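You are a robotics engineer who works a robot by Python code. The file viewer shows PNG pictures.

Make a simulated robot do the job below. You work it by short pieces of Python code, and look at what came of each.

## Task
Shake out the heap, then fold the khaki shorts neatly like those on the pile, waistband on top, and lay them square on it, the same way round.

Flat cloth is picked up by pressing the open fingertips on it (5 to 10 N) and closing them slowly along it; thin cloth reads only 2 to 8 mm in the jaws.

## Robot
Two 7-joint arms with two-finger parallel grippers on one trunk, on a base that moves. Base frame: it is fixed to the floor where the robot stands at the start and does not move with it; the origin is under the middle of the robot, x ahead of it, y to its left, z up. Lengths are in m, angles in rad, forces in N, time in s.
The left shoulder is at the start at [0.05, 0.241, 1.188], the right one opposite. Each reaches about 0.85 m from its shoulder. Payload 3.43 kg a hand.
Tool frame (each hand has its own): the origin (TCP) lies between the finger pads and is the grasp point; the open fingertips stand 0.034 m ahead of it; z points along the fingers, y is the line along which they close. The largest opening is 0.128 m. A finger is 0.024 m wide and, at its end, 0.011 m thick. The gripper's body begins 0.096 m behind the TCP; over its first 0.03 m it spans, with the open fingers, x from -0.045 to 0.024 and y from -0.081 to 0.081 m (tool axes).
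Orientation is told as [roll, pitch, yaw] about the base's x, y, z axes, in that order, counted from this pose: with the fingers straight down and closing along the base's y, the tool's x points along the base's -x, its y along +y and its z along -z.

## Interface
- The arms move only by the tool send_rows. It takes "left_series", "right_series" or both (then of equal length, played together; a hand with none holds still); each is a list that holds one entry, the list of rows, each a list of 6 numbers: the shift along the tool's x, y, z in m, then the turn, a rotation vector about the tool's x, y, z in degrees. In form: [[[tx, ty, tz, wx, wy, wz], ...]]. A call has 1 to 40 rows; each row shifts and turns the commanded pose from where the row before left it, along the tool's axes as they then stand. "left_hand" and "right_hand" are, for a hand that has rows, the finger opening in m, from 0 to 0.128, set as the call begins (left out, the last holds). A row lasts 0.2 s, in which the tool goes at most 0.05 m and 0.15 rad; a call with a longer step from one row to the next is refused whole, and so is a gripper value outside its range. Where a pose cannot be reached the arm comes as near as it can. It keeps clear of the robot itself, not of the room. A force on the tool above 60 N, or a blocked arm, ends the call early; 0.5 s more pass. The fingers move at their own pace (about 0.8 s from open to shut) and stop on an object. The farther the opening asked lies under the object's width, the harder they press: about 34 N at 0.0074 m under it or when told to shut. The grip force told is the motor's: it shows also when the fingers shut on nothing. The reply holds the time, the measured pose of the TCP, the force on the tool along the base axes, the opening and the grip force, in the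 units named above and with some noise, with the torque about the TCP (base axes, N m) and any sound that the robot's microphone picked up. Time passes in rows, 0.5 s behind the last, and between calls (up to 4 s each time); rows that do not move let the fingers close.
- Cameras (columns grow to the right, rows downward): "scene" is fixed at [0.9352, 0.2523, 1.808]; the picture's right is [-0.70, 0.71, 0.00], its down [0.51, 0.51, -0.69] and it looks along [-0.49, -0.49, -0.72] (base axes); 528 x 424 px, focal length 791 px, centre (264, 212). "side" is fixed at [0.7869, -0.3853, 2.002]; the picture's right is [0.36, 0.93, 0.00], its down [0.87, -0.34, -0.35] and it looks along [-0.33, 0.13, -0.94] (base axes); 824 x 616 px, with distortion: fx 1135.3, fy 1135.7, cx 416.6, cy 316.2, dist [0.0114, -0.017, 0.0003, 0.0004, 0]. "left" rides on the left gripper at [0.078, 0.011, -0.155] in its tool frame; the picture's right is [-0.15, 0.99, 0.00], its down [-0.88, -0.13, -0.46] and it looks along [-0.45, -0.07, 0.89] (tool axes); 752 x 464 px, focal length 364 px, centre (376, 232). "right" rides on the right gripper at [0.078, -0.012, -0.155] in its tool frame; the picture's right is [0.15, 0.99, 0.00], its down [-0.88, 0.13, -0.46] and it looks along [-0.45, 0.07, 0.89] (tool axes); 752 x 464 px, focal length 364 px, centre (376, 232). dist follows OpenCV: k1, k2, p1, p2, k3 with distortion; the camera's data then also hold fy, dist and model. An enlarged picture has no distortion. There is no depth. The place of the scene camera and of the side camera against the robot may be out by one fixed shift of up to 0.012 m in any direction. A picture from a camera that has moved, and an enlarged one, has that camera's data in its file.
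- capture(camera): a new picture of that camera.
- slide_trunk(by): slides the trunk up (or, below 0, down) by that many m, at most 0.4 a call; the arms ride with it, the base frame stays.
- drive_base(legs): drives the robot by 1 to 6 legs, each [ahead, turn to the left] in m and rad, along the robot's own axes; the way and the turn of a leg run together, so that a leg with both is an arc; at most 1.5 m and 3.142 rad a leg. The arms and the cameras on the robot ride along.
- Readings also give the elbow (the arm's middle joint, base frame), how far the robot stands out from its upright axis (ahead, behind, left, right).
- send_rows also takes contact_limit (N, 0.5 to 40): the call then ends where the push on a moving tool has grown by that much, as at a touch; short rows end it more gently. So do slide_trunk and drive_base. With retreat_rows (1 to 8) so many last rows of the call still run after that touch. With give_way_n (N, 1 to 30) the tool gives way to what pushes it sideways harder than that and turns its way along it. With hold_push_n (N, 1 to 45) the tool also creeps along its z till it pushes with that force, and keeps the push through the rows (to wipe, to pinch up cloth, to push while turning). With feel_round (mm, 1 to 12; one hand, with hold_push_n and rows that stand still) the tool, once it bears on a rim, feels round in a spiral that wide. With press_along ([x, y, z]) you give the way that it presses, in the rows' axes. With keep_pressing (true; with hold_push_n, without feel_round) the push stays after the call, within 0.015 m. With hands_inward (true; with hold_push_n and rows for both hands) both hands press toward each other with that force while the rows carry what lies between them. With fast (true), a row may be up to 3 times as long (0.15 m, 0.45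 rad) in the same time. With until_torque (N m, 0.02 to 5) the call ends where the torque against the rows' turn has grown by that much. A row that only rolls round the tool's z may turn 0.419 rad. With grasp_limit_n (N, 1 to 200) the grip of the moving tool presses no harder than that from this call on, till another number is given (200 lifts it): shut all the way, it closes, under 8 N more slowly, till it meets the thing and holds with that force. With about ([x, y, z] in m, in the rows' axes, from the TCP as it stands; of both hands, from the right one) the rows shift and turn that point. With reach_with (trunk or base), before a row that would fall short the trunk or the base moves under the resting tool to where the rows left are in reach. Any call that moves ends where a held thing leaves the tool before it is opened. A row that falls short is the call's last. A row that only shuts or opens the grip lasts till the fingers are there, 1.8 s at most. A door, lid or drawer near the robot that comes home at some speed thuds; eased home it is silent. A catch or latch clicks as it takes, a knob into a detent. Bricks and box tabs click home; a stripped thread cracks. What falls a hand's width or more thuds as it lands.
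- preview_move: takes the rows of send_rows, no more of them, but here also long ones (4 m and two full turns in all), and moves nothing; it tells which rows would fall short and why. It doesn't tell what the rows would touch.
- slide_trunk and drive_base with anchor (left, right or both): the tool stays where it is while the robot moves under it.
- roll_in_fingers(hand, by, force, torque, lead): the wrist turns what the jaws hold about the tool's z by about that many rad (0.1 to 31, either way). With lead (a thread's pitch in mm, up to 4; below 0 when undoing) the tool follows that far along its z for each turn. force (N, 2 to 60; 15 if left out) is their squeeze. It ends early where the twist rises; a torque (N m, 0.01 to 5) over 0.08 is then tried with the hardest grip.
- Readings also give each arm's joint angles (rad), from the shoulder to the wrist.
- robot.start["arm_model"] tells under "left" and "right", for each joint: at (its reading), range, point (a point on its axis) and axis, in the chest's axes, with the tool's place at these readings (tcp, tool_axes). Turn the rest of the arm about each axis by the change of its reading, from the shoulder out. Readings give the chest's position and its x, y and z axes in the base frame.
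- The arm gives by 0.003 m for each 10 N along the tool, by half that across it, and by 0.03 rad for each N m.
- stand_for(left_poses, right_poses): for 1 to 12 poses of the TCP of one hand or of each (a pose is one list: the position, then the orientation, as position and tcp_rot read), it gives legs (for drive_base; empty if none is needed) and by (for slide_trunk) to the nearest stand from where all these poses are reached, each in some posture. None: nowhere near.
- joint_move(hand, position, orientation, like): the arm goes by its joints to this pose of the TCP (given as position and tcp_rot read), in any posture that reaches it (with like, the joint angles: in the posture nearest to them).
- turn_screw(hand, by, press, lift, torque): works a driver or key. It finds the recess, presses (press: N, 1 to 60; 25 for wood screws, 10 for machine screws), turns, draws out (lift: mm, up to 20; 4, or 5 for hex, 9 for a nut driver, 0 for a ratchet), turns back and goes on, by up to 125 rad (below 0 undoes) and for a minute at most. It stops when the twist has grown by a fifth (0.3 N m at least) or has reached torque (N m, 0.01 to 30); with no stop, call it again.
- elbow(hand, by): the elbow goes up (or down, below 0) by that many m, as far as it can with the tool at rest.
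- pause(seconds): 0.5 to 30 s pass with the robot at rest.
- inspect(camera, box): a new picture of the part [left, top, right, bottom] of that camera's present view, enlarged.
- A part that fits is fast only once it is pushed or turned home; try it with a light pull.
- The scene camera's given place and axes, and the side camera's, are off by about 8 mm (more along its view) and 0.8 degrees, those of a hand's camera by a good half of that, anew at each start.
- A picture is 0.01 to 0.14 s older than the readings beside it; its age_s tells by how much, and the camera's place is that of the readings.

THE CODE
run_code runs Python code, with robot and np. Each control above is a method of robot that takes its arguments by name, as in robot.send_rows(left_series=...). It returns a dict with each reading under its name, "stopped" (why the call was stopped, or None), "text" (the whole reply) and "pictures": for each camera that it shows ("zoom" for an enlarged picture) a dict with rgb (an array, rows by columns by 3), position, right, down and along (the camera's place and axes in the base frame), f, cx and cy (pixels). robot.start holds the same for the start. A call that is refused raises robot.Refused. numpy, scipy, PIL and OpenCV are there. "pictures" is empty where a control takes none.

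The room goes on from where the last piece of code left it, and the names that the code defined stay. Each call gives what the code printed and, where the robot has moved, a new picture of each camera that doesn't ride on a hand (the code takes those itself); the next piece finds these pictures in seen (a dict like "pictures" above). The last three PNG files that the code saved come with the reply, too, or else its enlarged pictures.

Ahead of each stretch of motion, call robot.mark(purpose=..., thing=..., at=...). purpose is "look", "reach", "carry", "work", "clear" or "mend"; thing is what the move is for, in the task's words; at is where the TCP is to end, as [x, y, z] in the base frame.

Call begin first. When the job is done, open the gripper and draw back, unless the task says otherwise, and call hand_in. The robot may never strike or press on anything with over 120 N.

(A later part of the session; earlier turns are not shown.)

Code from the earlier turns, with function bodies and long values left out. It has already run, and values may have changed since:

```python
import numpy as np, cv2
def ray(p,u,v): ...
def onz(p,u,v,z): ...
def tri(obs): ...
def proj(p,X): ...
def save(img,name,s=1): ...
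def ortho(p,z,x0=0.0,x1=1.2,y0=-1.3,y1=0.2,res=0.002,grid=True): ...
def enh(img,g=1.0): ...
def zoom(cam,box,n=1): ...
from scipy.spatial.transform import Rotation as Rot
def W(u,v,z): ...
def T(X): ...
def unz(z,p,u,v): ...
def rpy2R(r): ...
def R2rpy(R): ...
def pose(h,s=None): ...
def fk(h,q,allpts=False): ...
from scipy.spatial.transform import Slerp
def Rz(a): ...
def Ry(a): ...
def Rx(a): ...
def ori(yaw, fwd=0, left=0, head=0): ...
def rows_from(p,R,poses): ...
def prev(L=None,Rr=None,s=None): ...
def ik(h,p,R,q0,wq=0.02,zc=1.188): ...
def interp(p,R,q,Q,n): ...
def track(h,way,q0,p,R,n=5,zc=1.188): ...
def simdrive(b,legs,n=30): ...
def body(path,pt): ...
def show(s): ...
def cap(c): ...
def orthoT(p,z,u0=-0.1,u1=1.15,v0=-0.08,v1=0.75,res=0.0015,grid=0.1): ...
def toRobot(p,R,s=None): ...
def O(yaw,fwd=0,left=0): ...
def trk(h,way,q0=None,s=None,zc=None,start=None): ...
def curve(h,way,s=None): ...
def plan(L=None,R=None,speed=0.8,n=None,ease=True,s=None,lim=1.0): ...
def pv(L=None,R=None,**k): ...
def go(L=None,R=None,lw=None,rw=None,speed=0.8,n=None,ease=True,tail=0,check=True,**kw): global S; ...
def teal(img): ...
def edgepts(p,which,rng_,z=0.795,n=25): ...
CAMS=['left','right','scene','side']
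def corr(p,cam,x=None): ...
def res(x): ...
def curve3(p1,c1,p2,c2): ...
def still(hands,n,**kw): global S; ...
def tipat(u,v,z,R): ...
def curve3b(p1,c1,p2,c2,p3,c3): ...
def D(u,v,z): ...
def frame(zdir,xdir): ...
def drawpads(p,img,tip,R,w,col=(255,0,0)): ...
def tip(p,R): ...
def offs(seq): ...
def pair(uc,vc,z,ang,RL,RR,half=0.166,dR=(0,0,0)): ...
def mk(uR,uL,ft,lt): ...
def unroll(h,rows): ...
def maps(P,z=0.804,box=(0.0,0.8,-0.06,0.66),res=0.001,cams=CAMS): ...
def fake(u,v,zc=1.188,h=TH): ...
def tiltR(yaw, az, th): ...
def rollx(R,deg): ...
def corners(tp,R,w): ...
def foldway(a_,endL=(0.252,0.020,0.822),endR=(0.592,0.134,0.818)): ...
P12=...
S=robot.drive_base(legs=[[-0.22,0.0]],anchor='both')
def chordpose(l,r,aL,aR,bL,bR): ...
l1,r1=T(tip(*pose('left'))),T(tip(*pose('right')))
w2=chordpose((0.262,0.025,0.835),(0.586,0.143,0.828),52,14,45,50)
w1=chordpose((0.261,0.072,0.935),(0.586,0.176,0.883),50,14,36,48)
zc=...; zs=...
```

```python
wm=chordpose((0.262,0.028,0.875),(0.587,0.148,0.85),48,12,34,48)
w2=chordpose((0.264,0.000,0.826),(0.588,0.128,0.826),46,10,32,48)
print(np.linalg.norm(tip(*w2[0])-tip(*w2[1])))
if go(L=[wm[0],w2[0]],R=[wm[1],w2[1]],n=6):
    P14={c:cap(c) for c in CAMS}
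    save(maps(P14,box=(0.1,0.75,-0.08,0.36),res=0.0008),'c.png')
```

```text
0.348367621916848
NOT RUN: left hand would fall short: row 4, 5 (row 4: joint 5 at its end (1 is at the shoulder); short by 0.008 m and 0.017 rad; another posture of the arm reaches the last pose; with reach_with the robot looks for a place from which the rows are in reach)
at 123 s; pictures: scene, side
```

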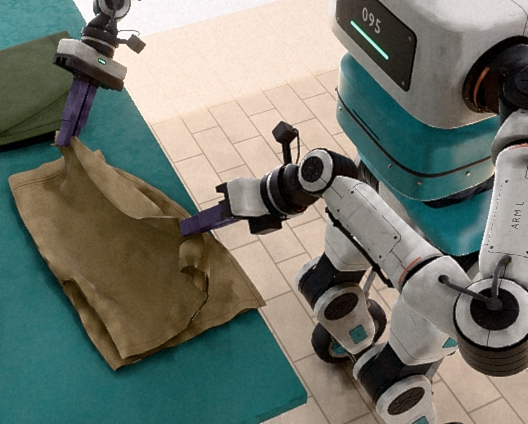

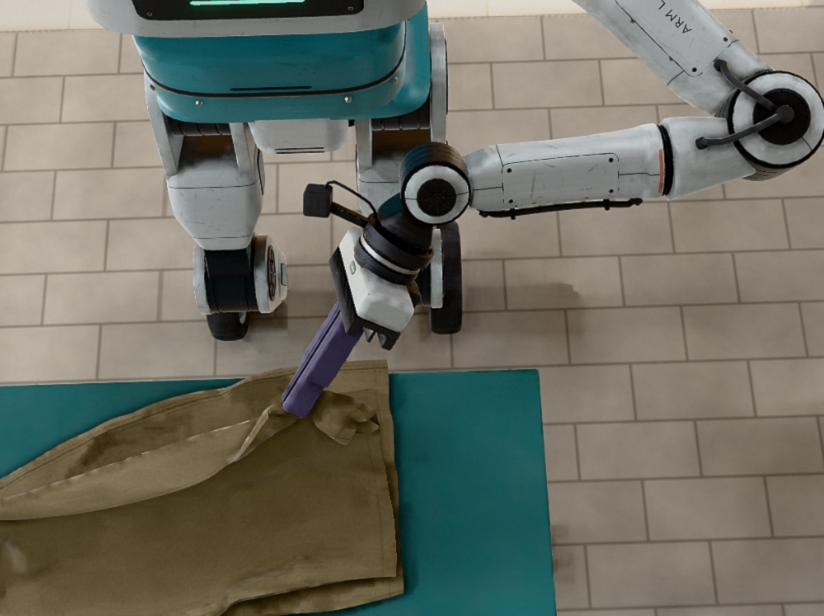

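```python
wm=chordpose((0.262,0.028,0.875),(0.587,0.148,0.85),42,12,28,48)
w2=chordpose((0.264,0.000,0.824),(0.588,0.128,0.826),34,10,22,48)
if go(L=[wm[0],w2[0]],R=[wm[1],w2[1]],n=6):
    P14={c:cap(c) for c in CAMS}
    save(maps(P14,box=(0.1,0.75,-0.08,0.36),res=0.0008),'c.png')
    zs=zoom('side',[0,330,480,616],1);save(enh(zs['rgb'],0.8),'a.png',1.6)
```

```text
stopped None t 124.3 base [0.0101, -0.2608, -0.341] [ 0.2766 -0.3836] chest [0.0111, -0.2624, 1.1877]
left T [ 0.2499 -0.0166  0.8497] rot [-26.6  31.4  77.5] F [0.2, -3.5, 2.6] w 0.0034 g 19.3 q [1.004, 0.696, -1.681, 2.33, -2.836, 1.182, 0.492]
right T [0.6028 0.1065 0.8486] rot [ 48.4   6.2 -79.9] F [-0.7, 1.3, 2.3] w 0.0042 g 20.4 q [1.339, 1.395, -1.934, 1.874, -1.567, 0.182, -1.707]
at 124 s; pictures: scene, side, c.png, a.png
```

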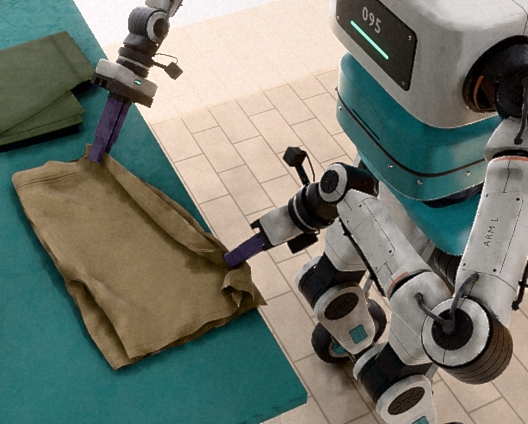

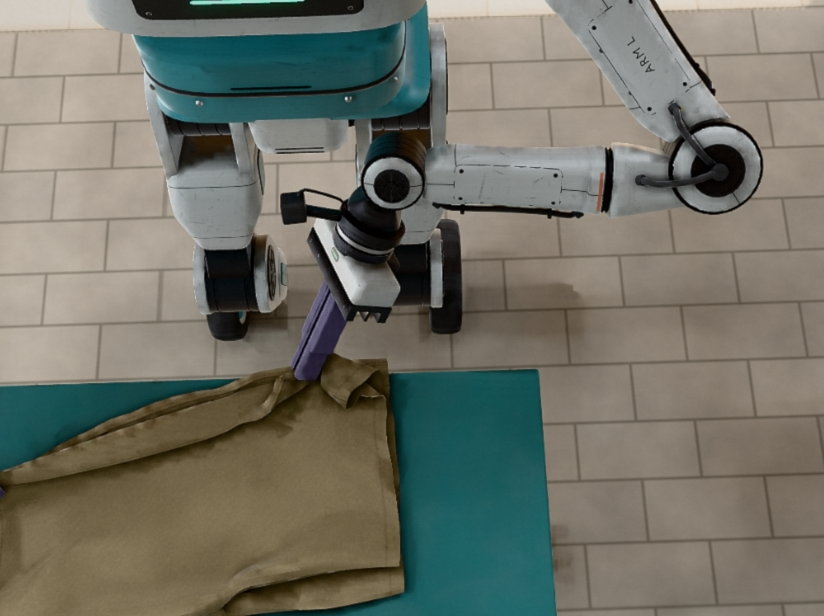

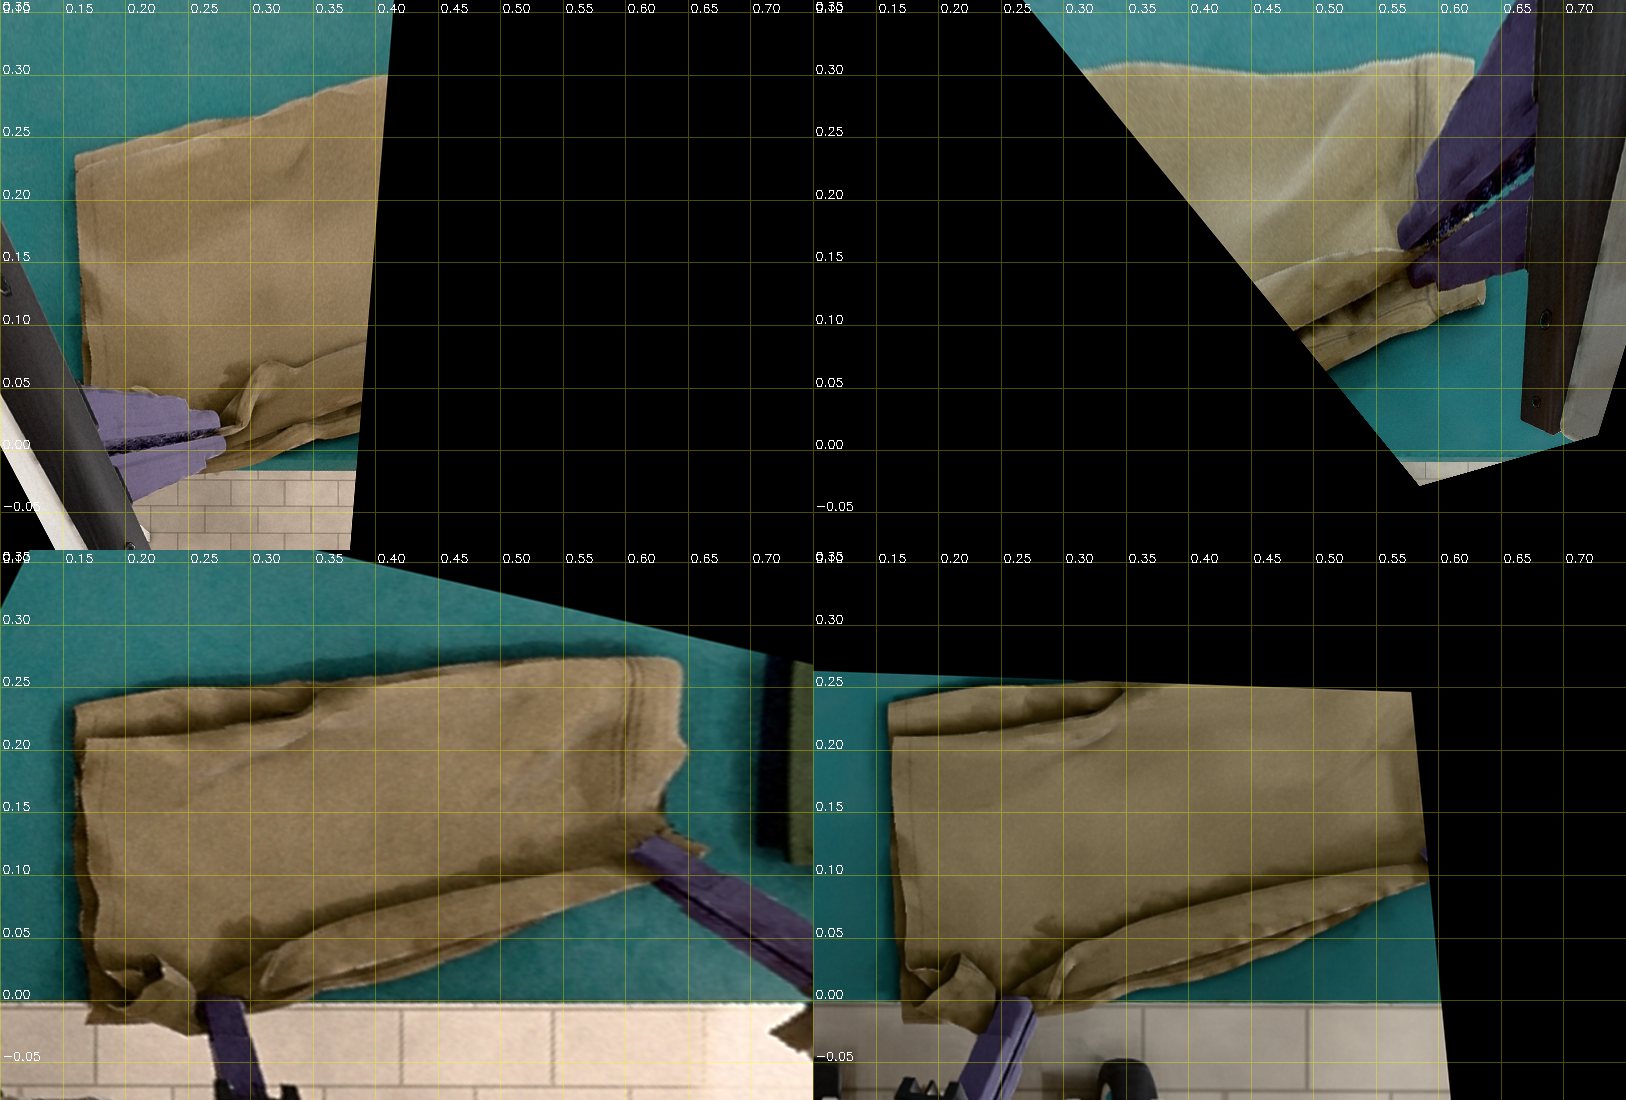

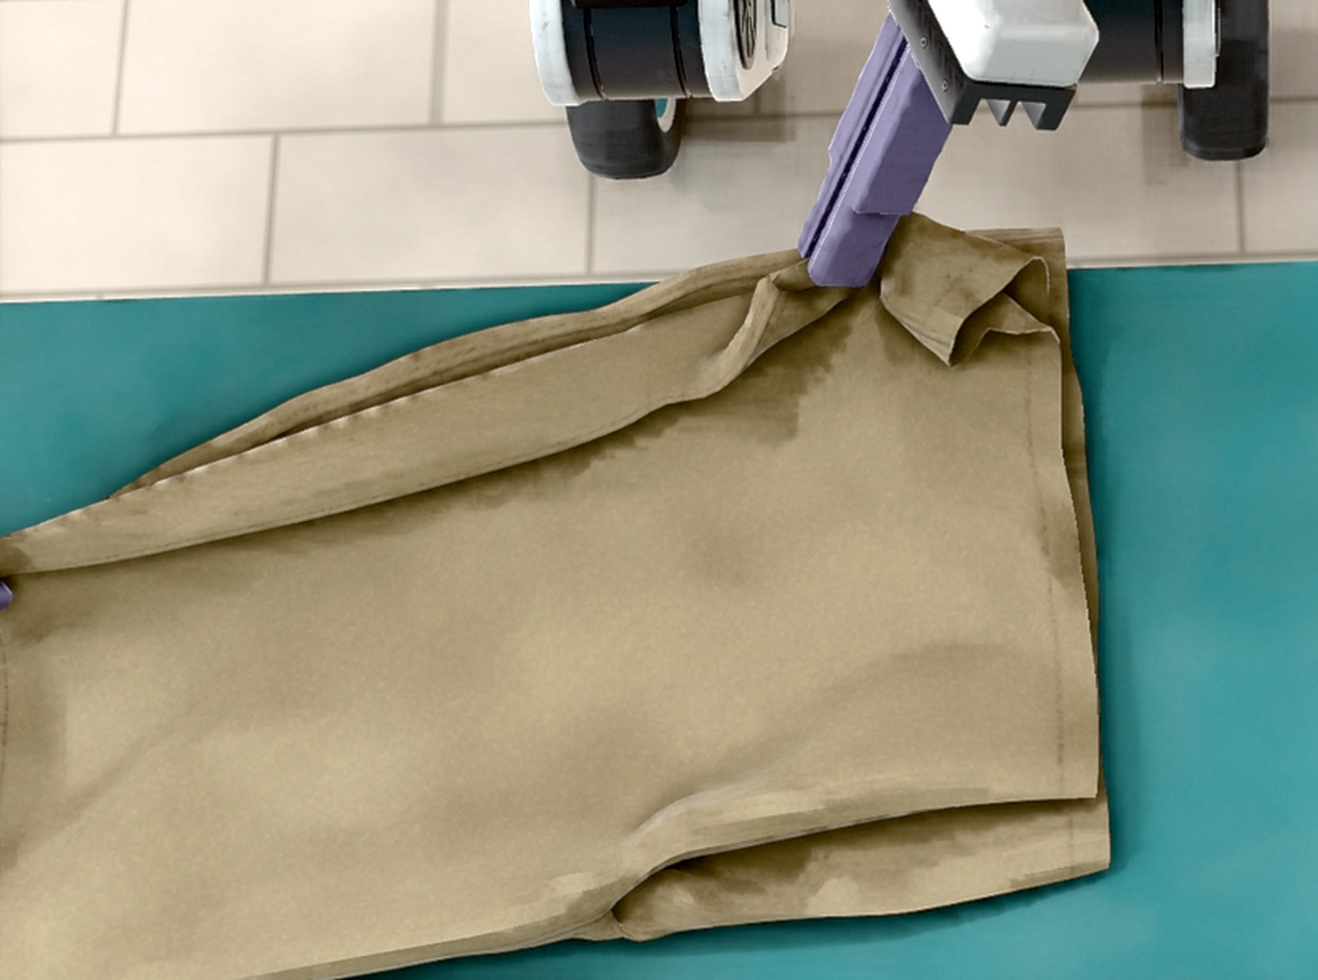

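```python
up=[chordpose((0.263,0.08,0.925),(0.587,0.17,0.875),34,10,22,44),chordpose((0.261,0.19,1.015),(0.586,0.225,0.92),34,10,20,38),chordpose((0.260,0.29,1.045),(0.586,0.275,0.935),34,10,18,32)]
print([np.linalg.norm(tip(*w[0])-tip(*w[1])).round(3) for w in up])
robot.mark(purpose='mend',thing='lengthwise fold of the khaki shorts',at=up[-1][0][0].tolist())
if go(L=[w[0] for w in up],R=[w[1] for w in up],speed=0.75):
    P15={c:cap(c) for c in CAMS}
    zc=zoom('scene',[0,100,290,400],1);save(enh(zc['rgb'],0.8),'b.png',2)
    save(np.hstack([P15['left']['rgb'],P15['right']['rgb']]),'c.png',1.1)
    save(maps(P15,cams=['scene','side'],box=(0.1,0.7,-0.06,0.42),res=0.0008),'a.png')
```

```text
[np.float64(0.34), np.float64(0.34), np.float64(0.344)]
stopped None t 127.7 base [0.0101, -0.2608, -0.341] [ 0.2766 -0.3836] chest [0.0113, -0.2624, 1.1846]
left T [0.2491 0.2827 1.074 ] rot [-17.6  14.   57.9] F [-1.8, -2.3, 0.0] w 0.0034 g 20.0 q [1.684, 0.106, -1.356, 0.73, -1.573, 1.428, -1.121]
right T [0.6007 0.2572 0.96  ] rot [  34.2   27.  -106.6] F [-1.3, 3.3, 1.7] w 0.0042 g 19.9 q [1.634, 1.021, -1.829, 1.374, -1.173, 0.682, -1.316]
at 129 s; pictures: scene, side, b.png, c.png, a.png
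```

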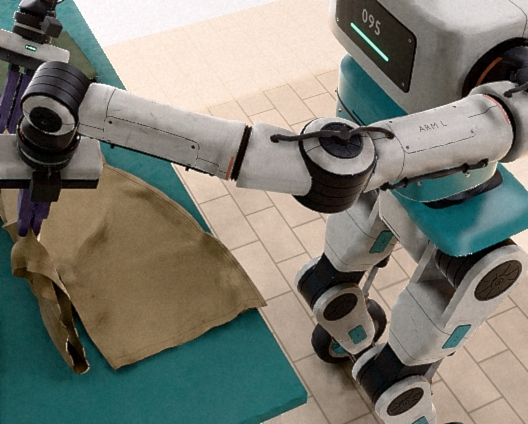

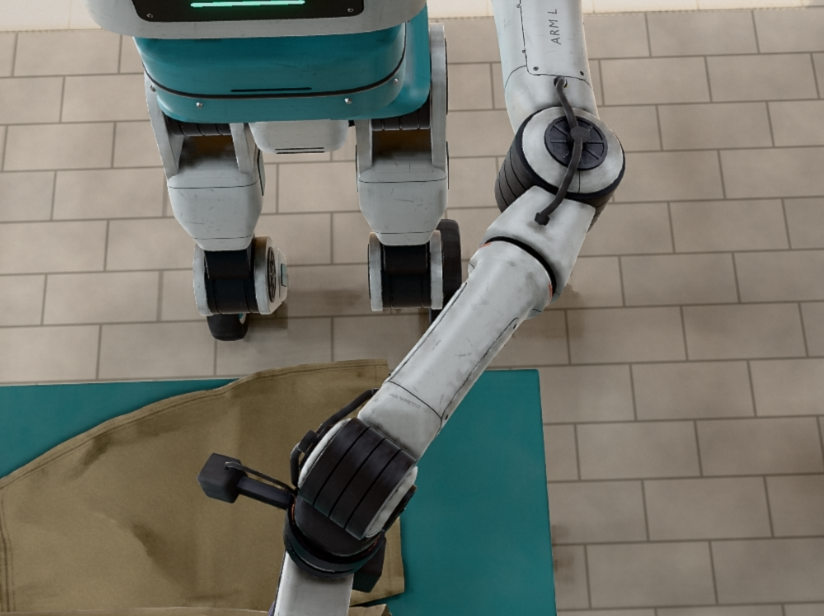

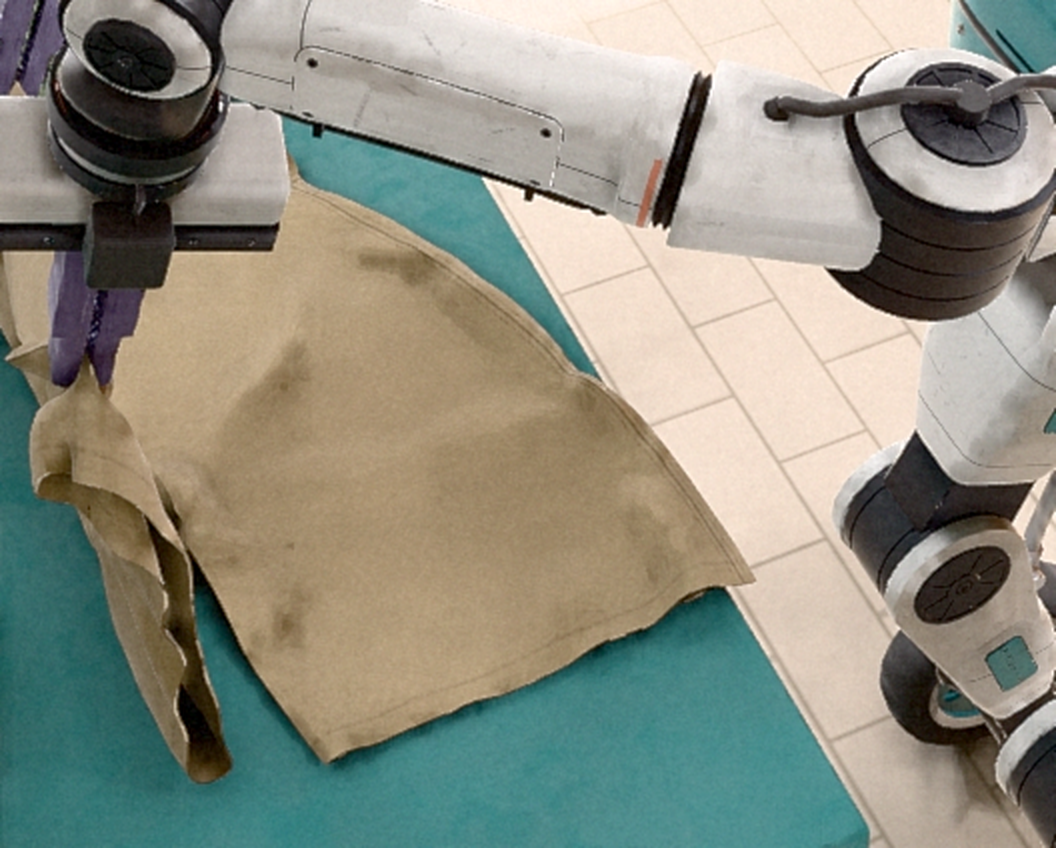

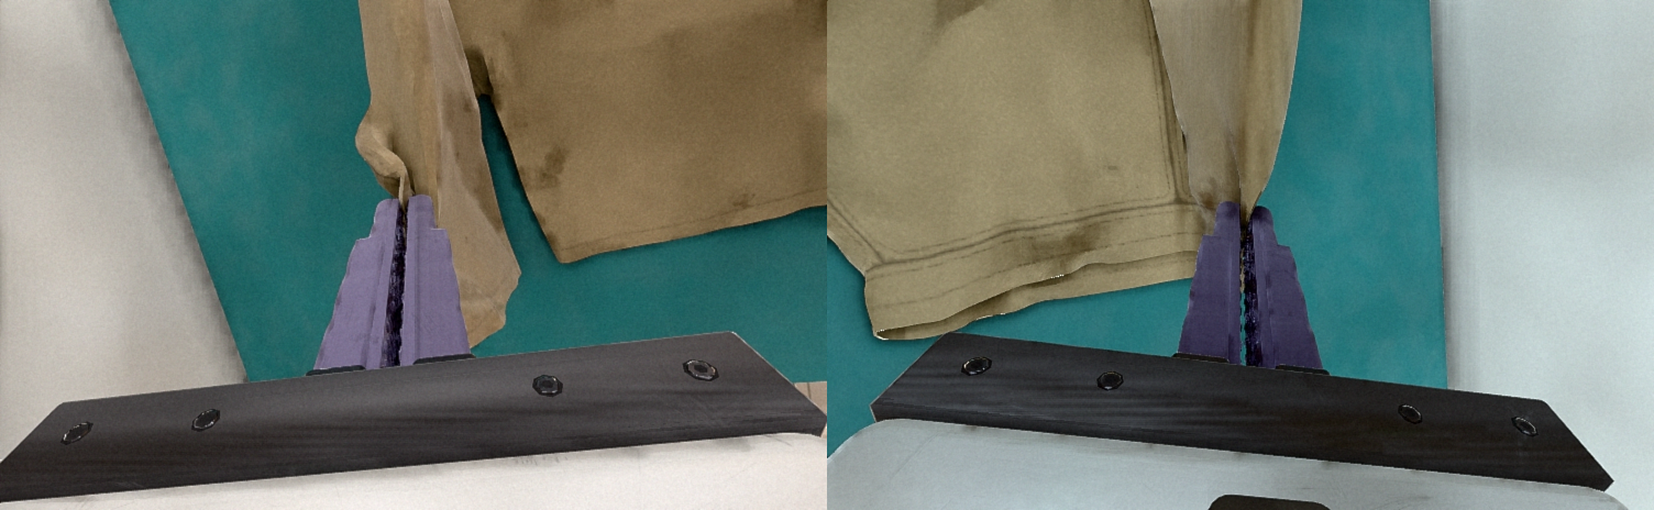

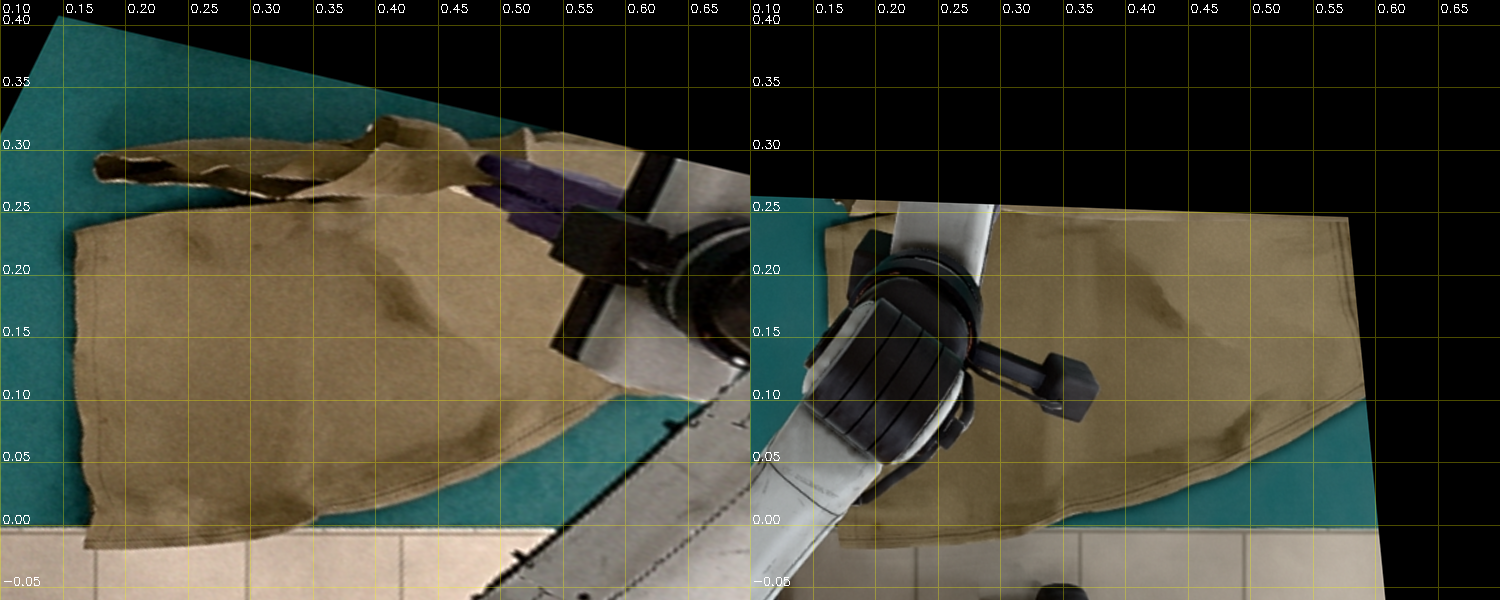

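```python
dn=[chordpose((0.260,0.252,1.040),(0.586,0.255,0.928),34,10,18,34),chordpose((0.261,0.20,0.992),(0.586,0.225,0.905),34,10,20,38),chordpose((0.262,0.11,0.903),(0.587,0.175,0.862),34,10,22,44),chordpose((0.263,0.027,0.824),(0.588,0.131,0.826),34,10,23,48)]
robot.mark(purpose='mend',thing='lengthwise fold of the khaki shorts',at=dn[-1][0][0].tolist())
if go(L=[w[0] for w in dn],R=[w[1] for w in dn],speed=0.65):
    P16={c:cap(c) for c in CAMS}
    save(maps(P16,cams=['scene','side'],box=(0.1,0.75,-0.08,0.36),res=0.0008),'a.png')
```

```text
stopped None t 132.8 base [0.0101, -0.2608, -0.341] [ 0.2766 -0.3836] chest [0.0112, -0.2623, 1.1868]
left T [0.2469 0.0092 0.8517] rot [-26.8  31.2  73.4] F [-1.5, -2.4, 2.0] w 0.0034 g 19.6 q [0.997, 0.735, -1.592, 2.262, -2.716, 1.073, 0.316]
right T [0.6016 0.1086 0.8485] rot [ 48.6   6.5 -84.3] F [-0.6, 0.3, 1.7] w 0.0042 g 19.9 q [1.351, 1.391, -1.955, 1.915, -2.103, 0.182, -1.119]
at 133 s; pictures: scene, side, a.png
```

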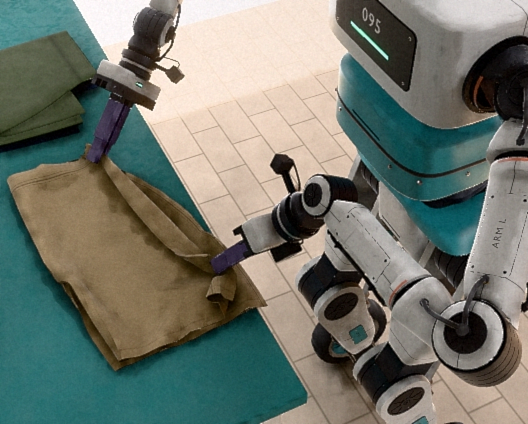

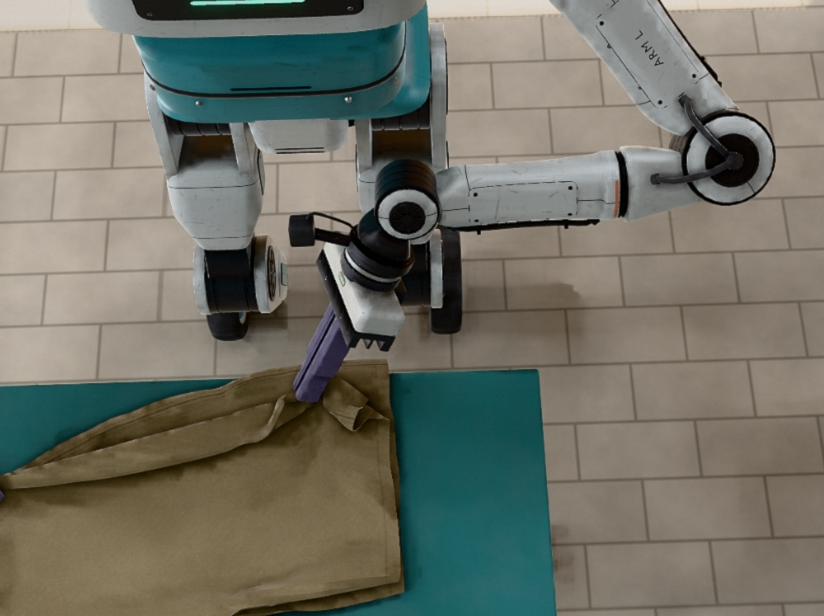

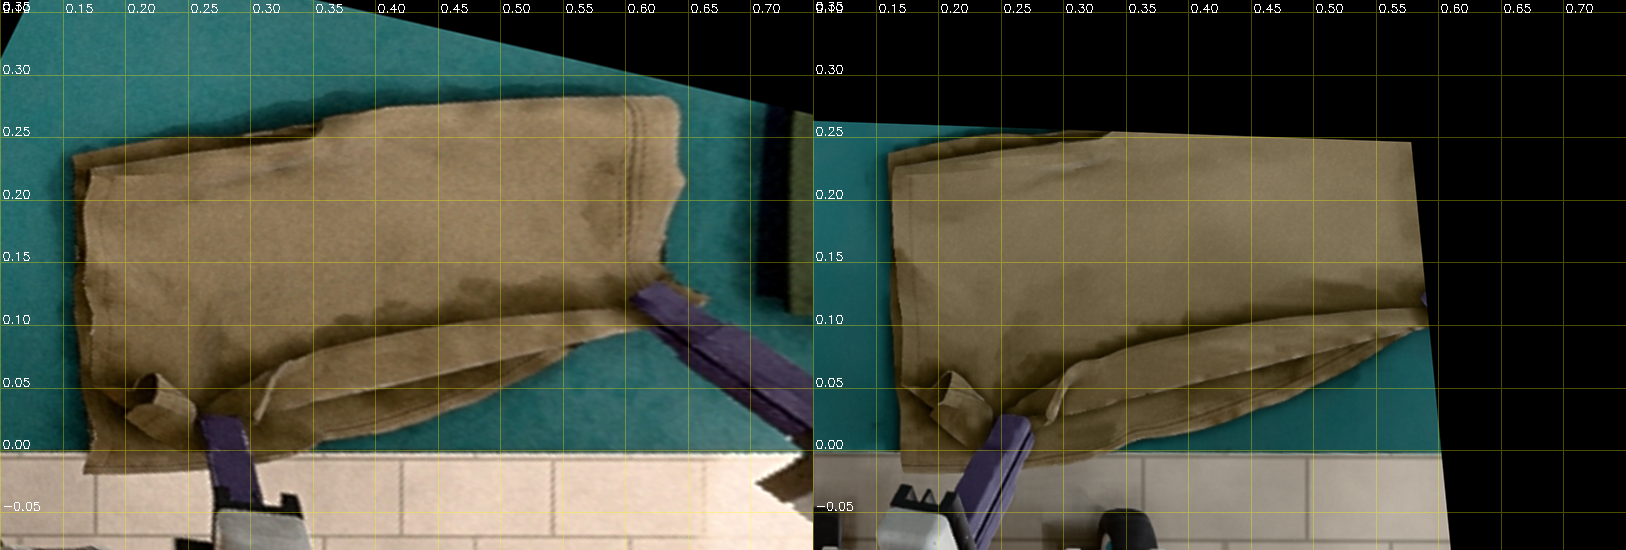

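```python
pl,Rl=pose('left');pr,Rr_=pose('right')
robot.mark(purpose='clear',thing='side seam of the khaki shorts',at=(pl+D(0,-0.05,0.03)).tolist())
Lw=[(pl+D(0,-0.003,0.001),Rl),(pl+D(0,-0.012,0.002),Rl),(pl+D(0,-0.045,0.004),Rl),(pl+D(-0.005,-0.055,0.035),Rl@Rx(0))]
Rw=[(pr+D(0,-0.003,0.001),Rr_),(pr+D(0,-0.012,0.003),Rr_),(pr+D(0,-0.05,0.006),Rr_),(pr+D(0.005,-0.065,0.035),Rr_)]
def rowsat(h,way): return [rows_from(*pose(h),way)]
def seqrows(L=None,R=None,**kw):
    global S
    args={}
    if L: args['left_series']=rowsat('left',L)
    if R: args['right_series']=rowsat('right',R)
    t=robot.preview_move(**args)['text']
    if 'every row is in reach' not in t: print('NOT RUN',t);return None
    S=robot.send_rows(**args,**kw);show(S);return S
offL=[(0,0,0.0005),(0,-0.001,0.001),(0,-0.003,0.002),(0,-0.012,0.003),(0,-0.027,0.004),(0,-0.042,0.007),(-0.003,-0.05,0.02),(-0.006,-0.052,0.04)]
offR=[(0,0,0.0005),(0,-0.001,0.002),(0,-0.003,0.003),(0,-0.013,0.004),(0,-0.03,0.005),(0,-0.048,0.008),(0.003,-0.058,0.02),(0.006,-0.064,0.04)]
Rl2=chordpose((0.263,0.027,0.824),(0.588,0.131,0.826),30,10,15,48)[0][1];sl=Slerp([0,1],Rot.from_matrix([Rl,Rl2]))
tl=tip(pl,Rl)
Lw=[(tl+D(*o)-0.034*sl(i/7).as_matrix()[:,2],sl(i/7).as_matrix()) for i,o in enumerate(offL)]
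if seqrows(L=Lw,R=[(pr+D(*o),Rr_) for o in offR],left_hand=0.026,right_hand=0.024):
    P17={c:cap(c) for c in CAMS}
    save(maps(P17,box=(0.1,0.75,-0.08,0.36),res=0.0008),'a.png')
    zs=zoom('side',[0,330,480,616],1);save(enh(zs['rgb'],0.8),'b.png',1.6)
```

```text
stopped None t 135.9 base [0.0101, -0.2608, -0.341] [ 0.2766 -0.3836] chest [0.0112, -0.2623, 1.1874]
left T [ 0.241  -0.0389  0.8938] rot [-17.3  29.2  79.7] F [-0.3, -0.9, -0.3] w 0.0262 g 0.1 q [1.086, 0.738, -1.527, 2.428, -2.461, 1.258, 0.387]
right T [0.6076 0.0448 0.8887] rot [ 48.5   6.6 -84.3] F [-1.8, -1.0, 1.6] w 0.0239 g 0.0 q [1.304, 1.646, -1.855, 2.162, -2.009, 0.258, -1.269]
at 136 s; pictures: scene, side, a.png, b.png
```

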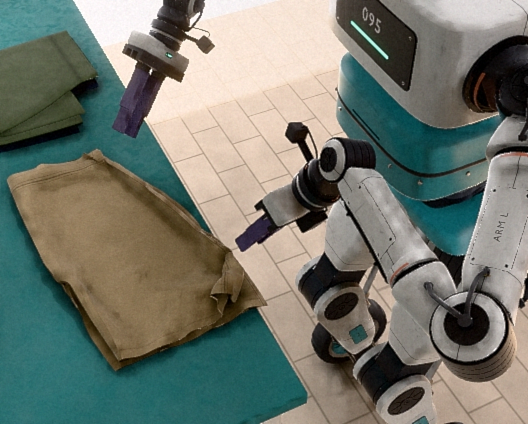

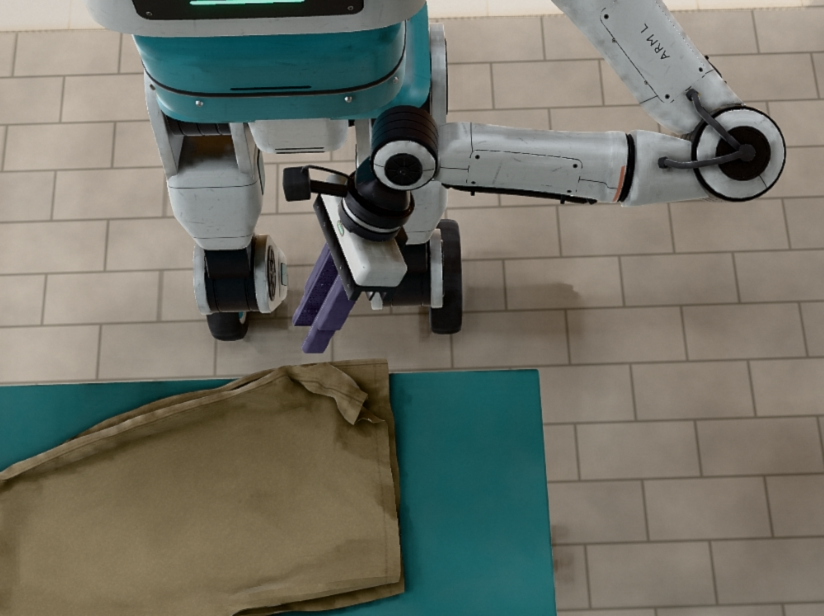

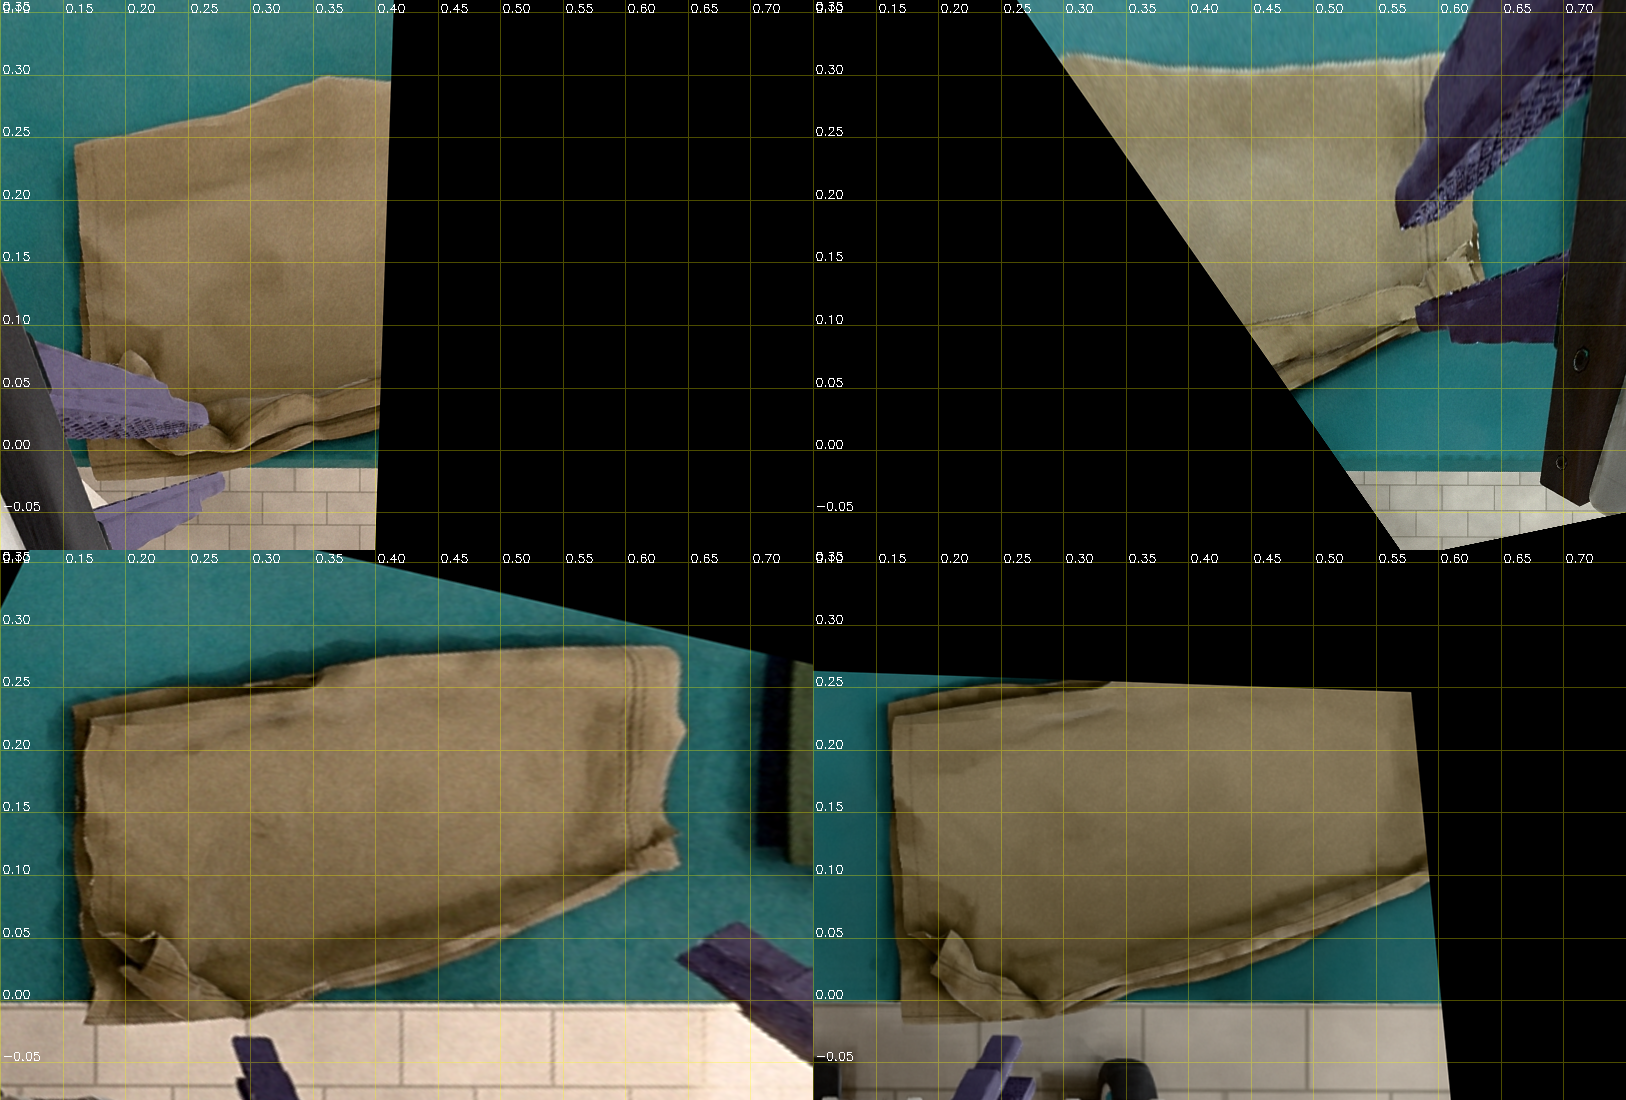

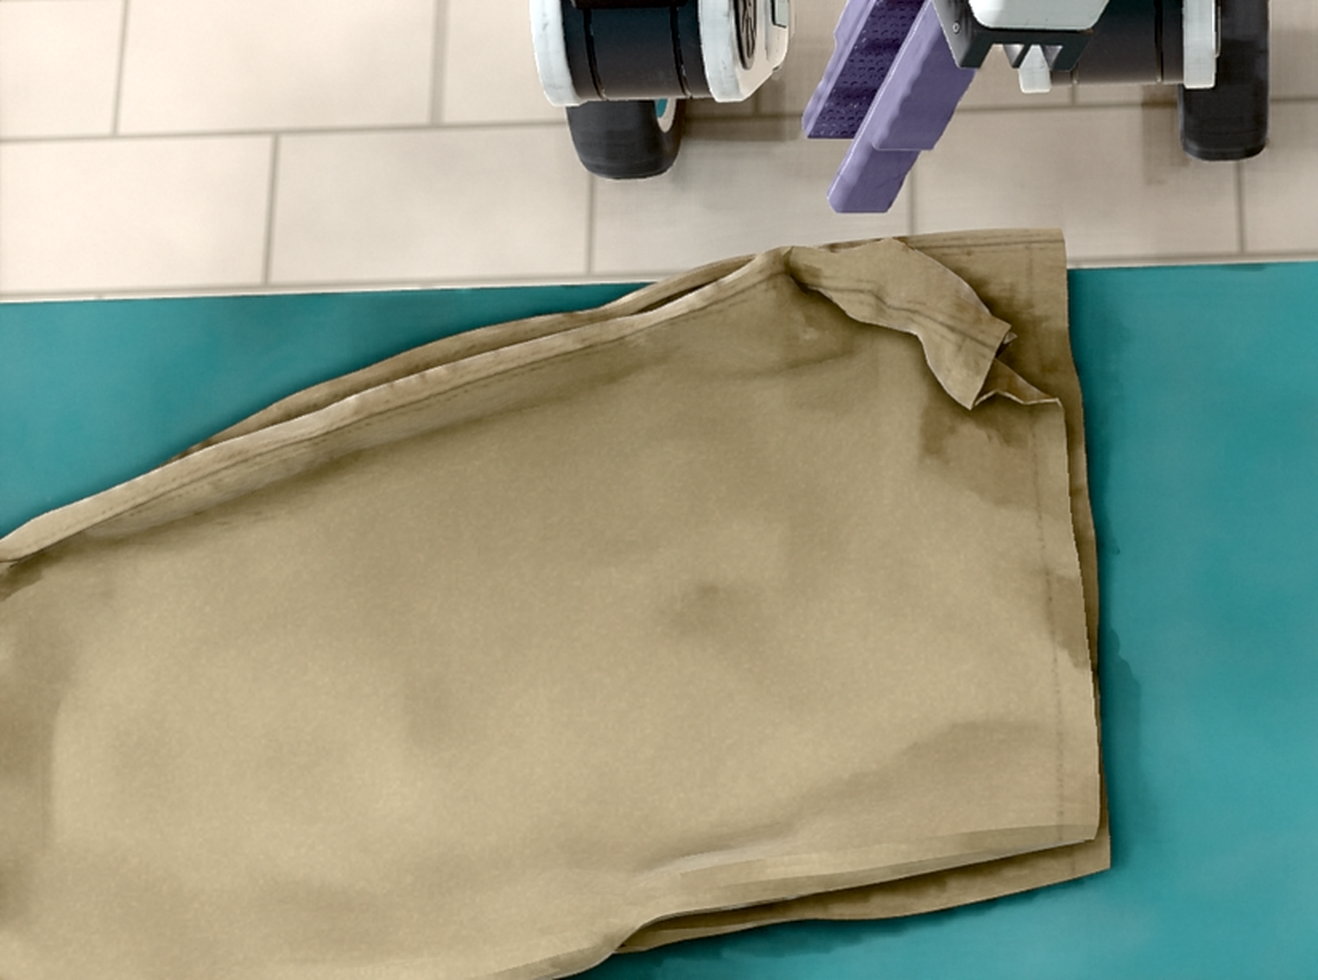

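```python
zs=zoom('side',[280,345,410,450],3);save(enh(zs['rgb'],0.8),'a.png',1.5)
zc=zoom('scene',[190,235,280,330],5);save(enh(zc['rgb'],0.8),'b.png',2)
zl=zoom('left',[250,60,560,330],2);zr=zoom('right',[250,0,600,300],2)
save(np.vstack([enh(zl['rgb'],0.8),enh(zr['rgb'],0.8)]),'c.png',1.3)
```

```text
at 136 s; pictures: a.png, b.png, c.png
```

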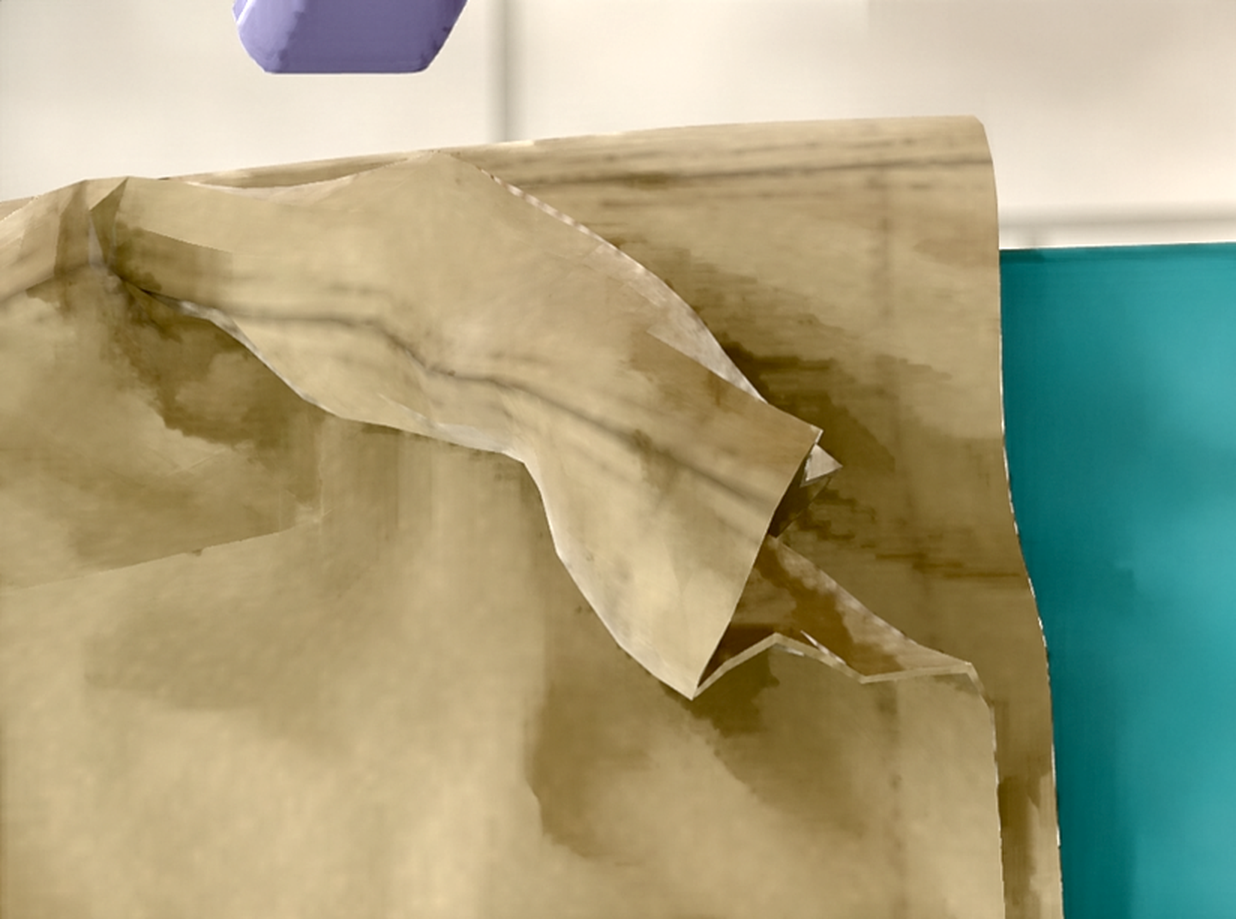

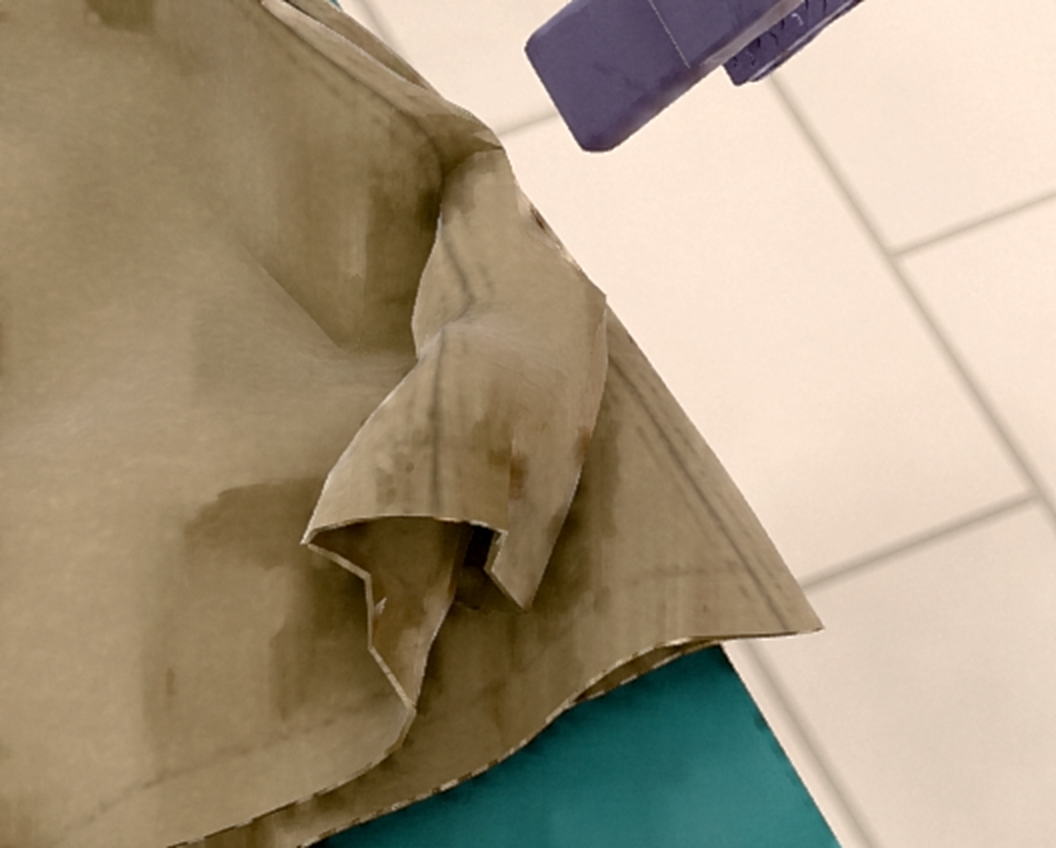

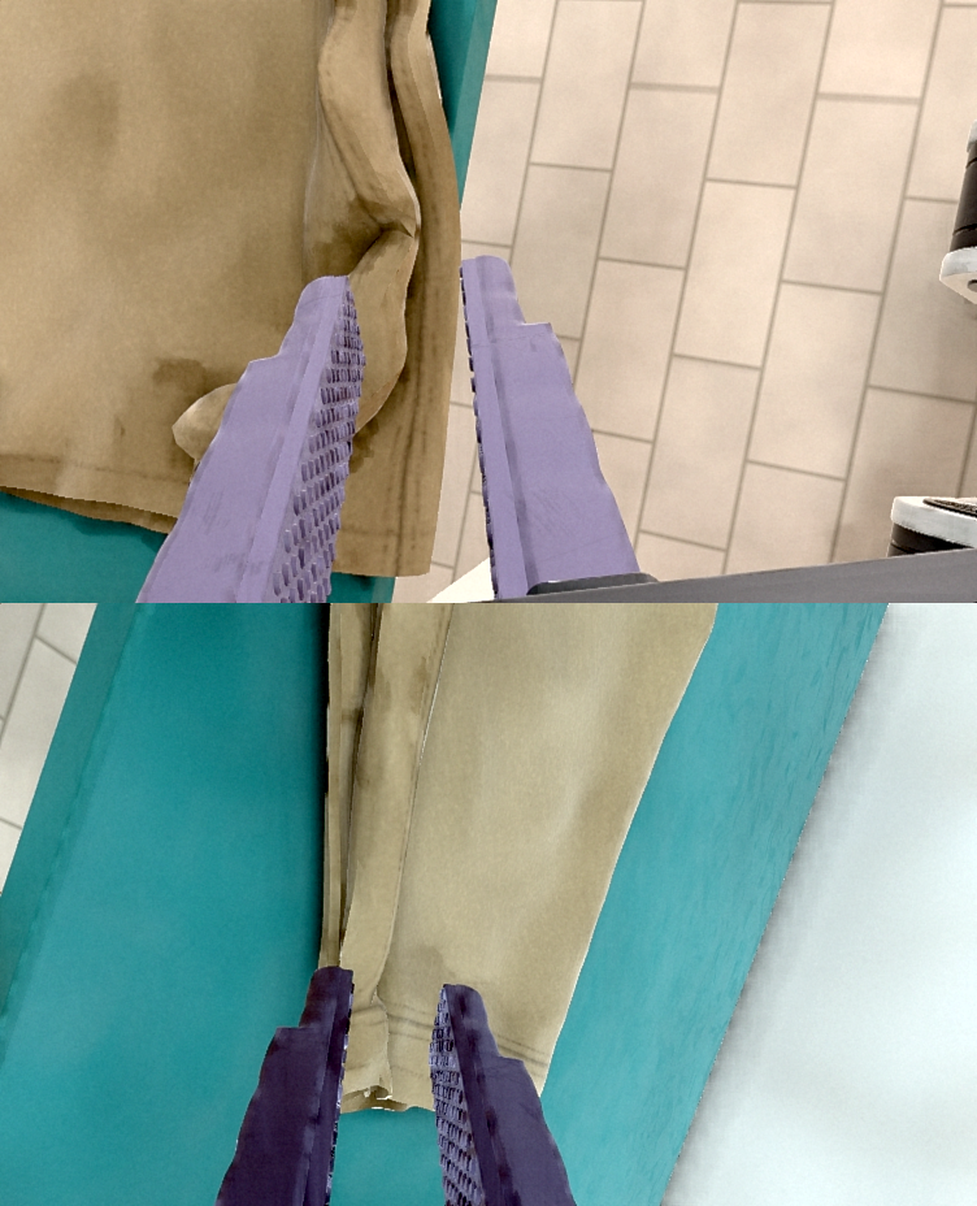

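```python
cs,cc=corr(zs,'side'),corr(zc,'scene')
for nm,a_,b_ in (('T1',(695,695),(303,543)),('S',(770,525),(438,517)),('T2',(820,432),(505,532)),('T3',(843,467),(527,608)),('base',(972,665),(413,710)),('K',(105,200),(490,148)),('seam mid',(430,370),(447,327)),('knee',(435,152),(605,297)),('lowcorner',(980,118),(820,628)),('mid',(778,637),(368,578))):
    X,e=tri([(cs,a_[0]/1.5,a_[1]/1.5),(cc,b_[0]/2,b_[1]/2)]);print(nm,T(X),round(e[0],4))
zs2=zoom('side',[0,350,310,500],2);zc2=zoom('scene',[80,135,240,270],4)
save(enh(zs2['rgb'],0.8),'a.png',1.8);save(enh(zc2['rgb'],0.8),'b.png',2)
```

```text
T1 [0.2084 0.0615 0.8257] 0.0005
S [0.1985 0.0408 0.8318] 0.0015
T2 [0.1922 0.0297 0.8296] 0.0003
T3 [0.1904 0.0275 0.8084] 0.0007
base [0.1746 0.0559 0.8147] 0.0004
K [ 0.282  -0.0074  0.8197] 0.0006
seam mid [0.2406 0.0193 0.8274] 0.0003
knee [ 0.2405 -0.0118  0.8195] 0.0002
lowcorner [ 0.1724 -0.0218  0.7958] 0.0001
mid [0.1982 0.0537 0.8231] 0.0005
at 136 s; pictures: a.png, b.png
```

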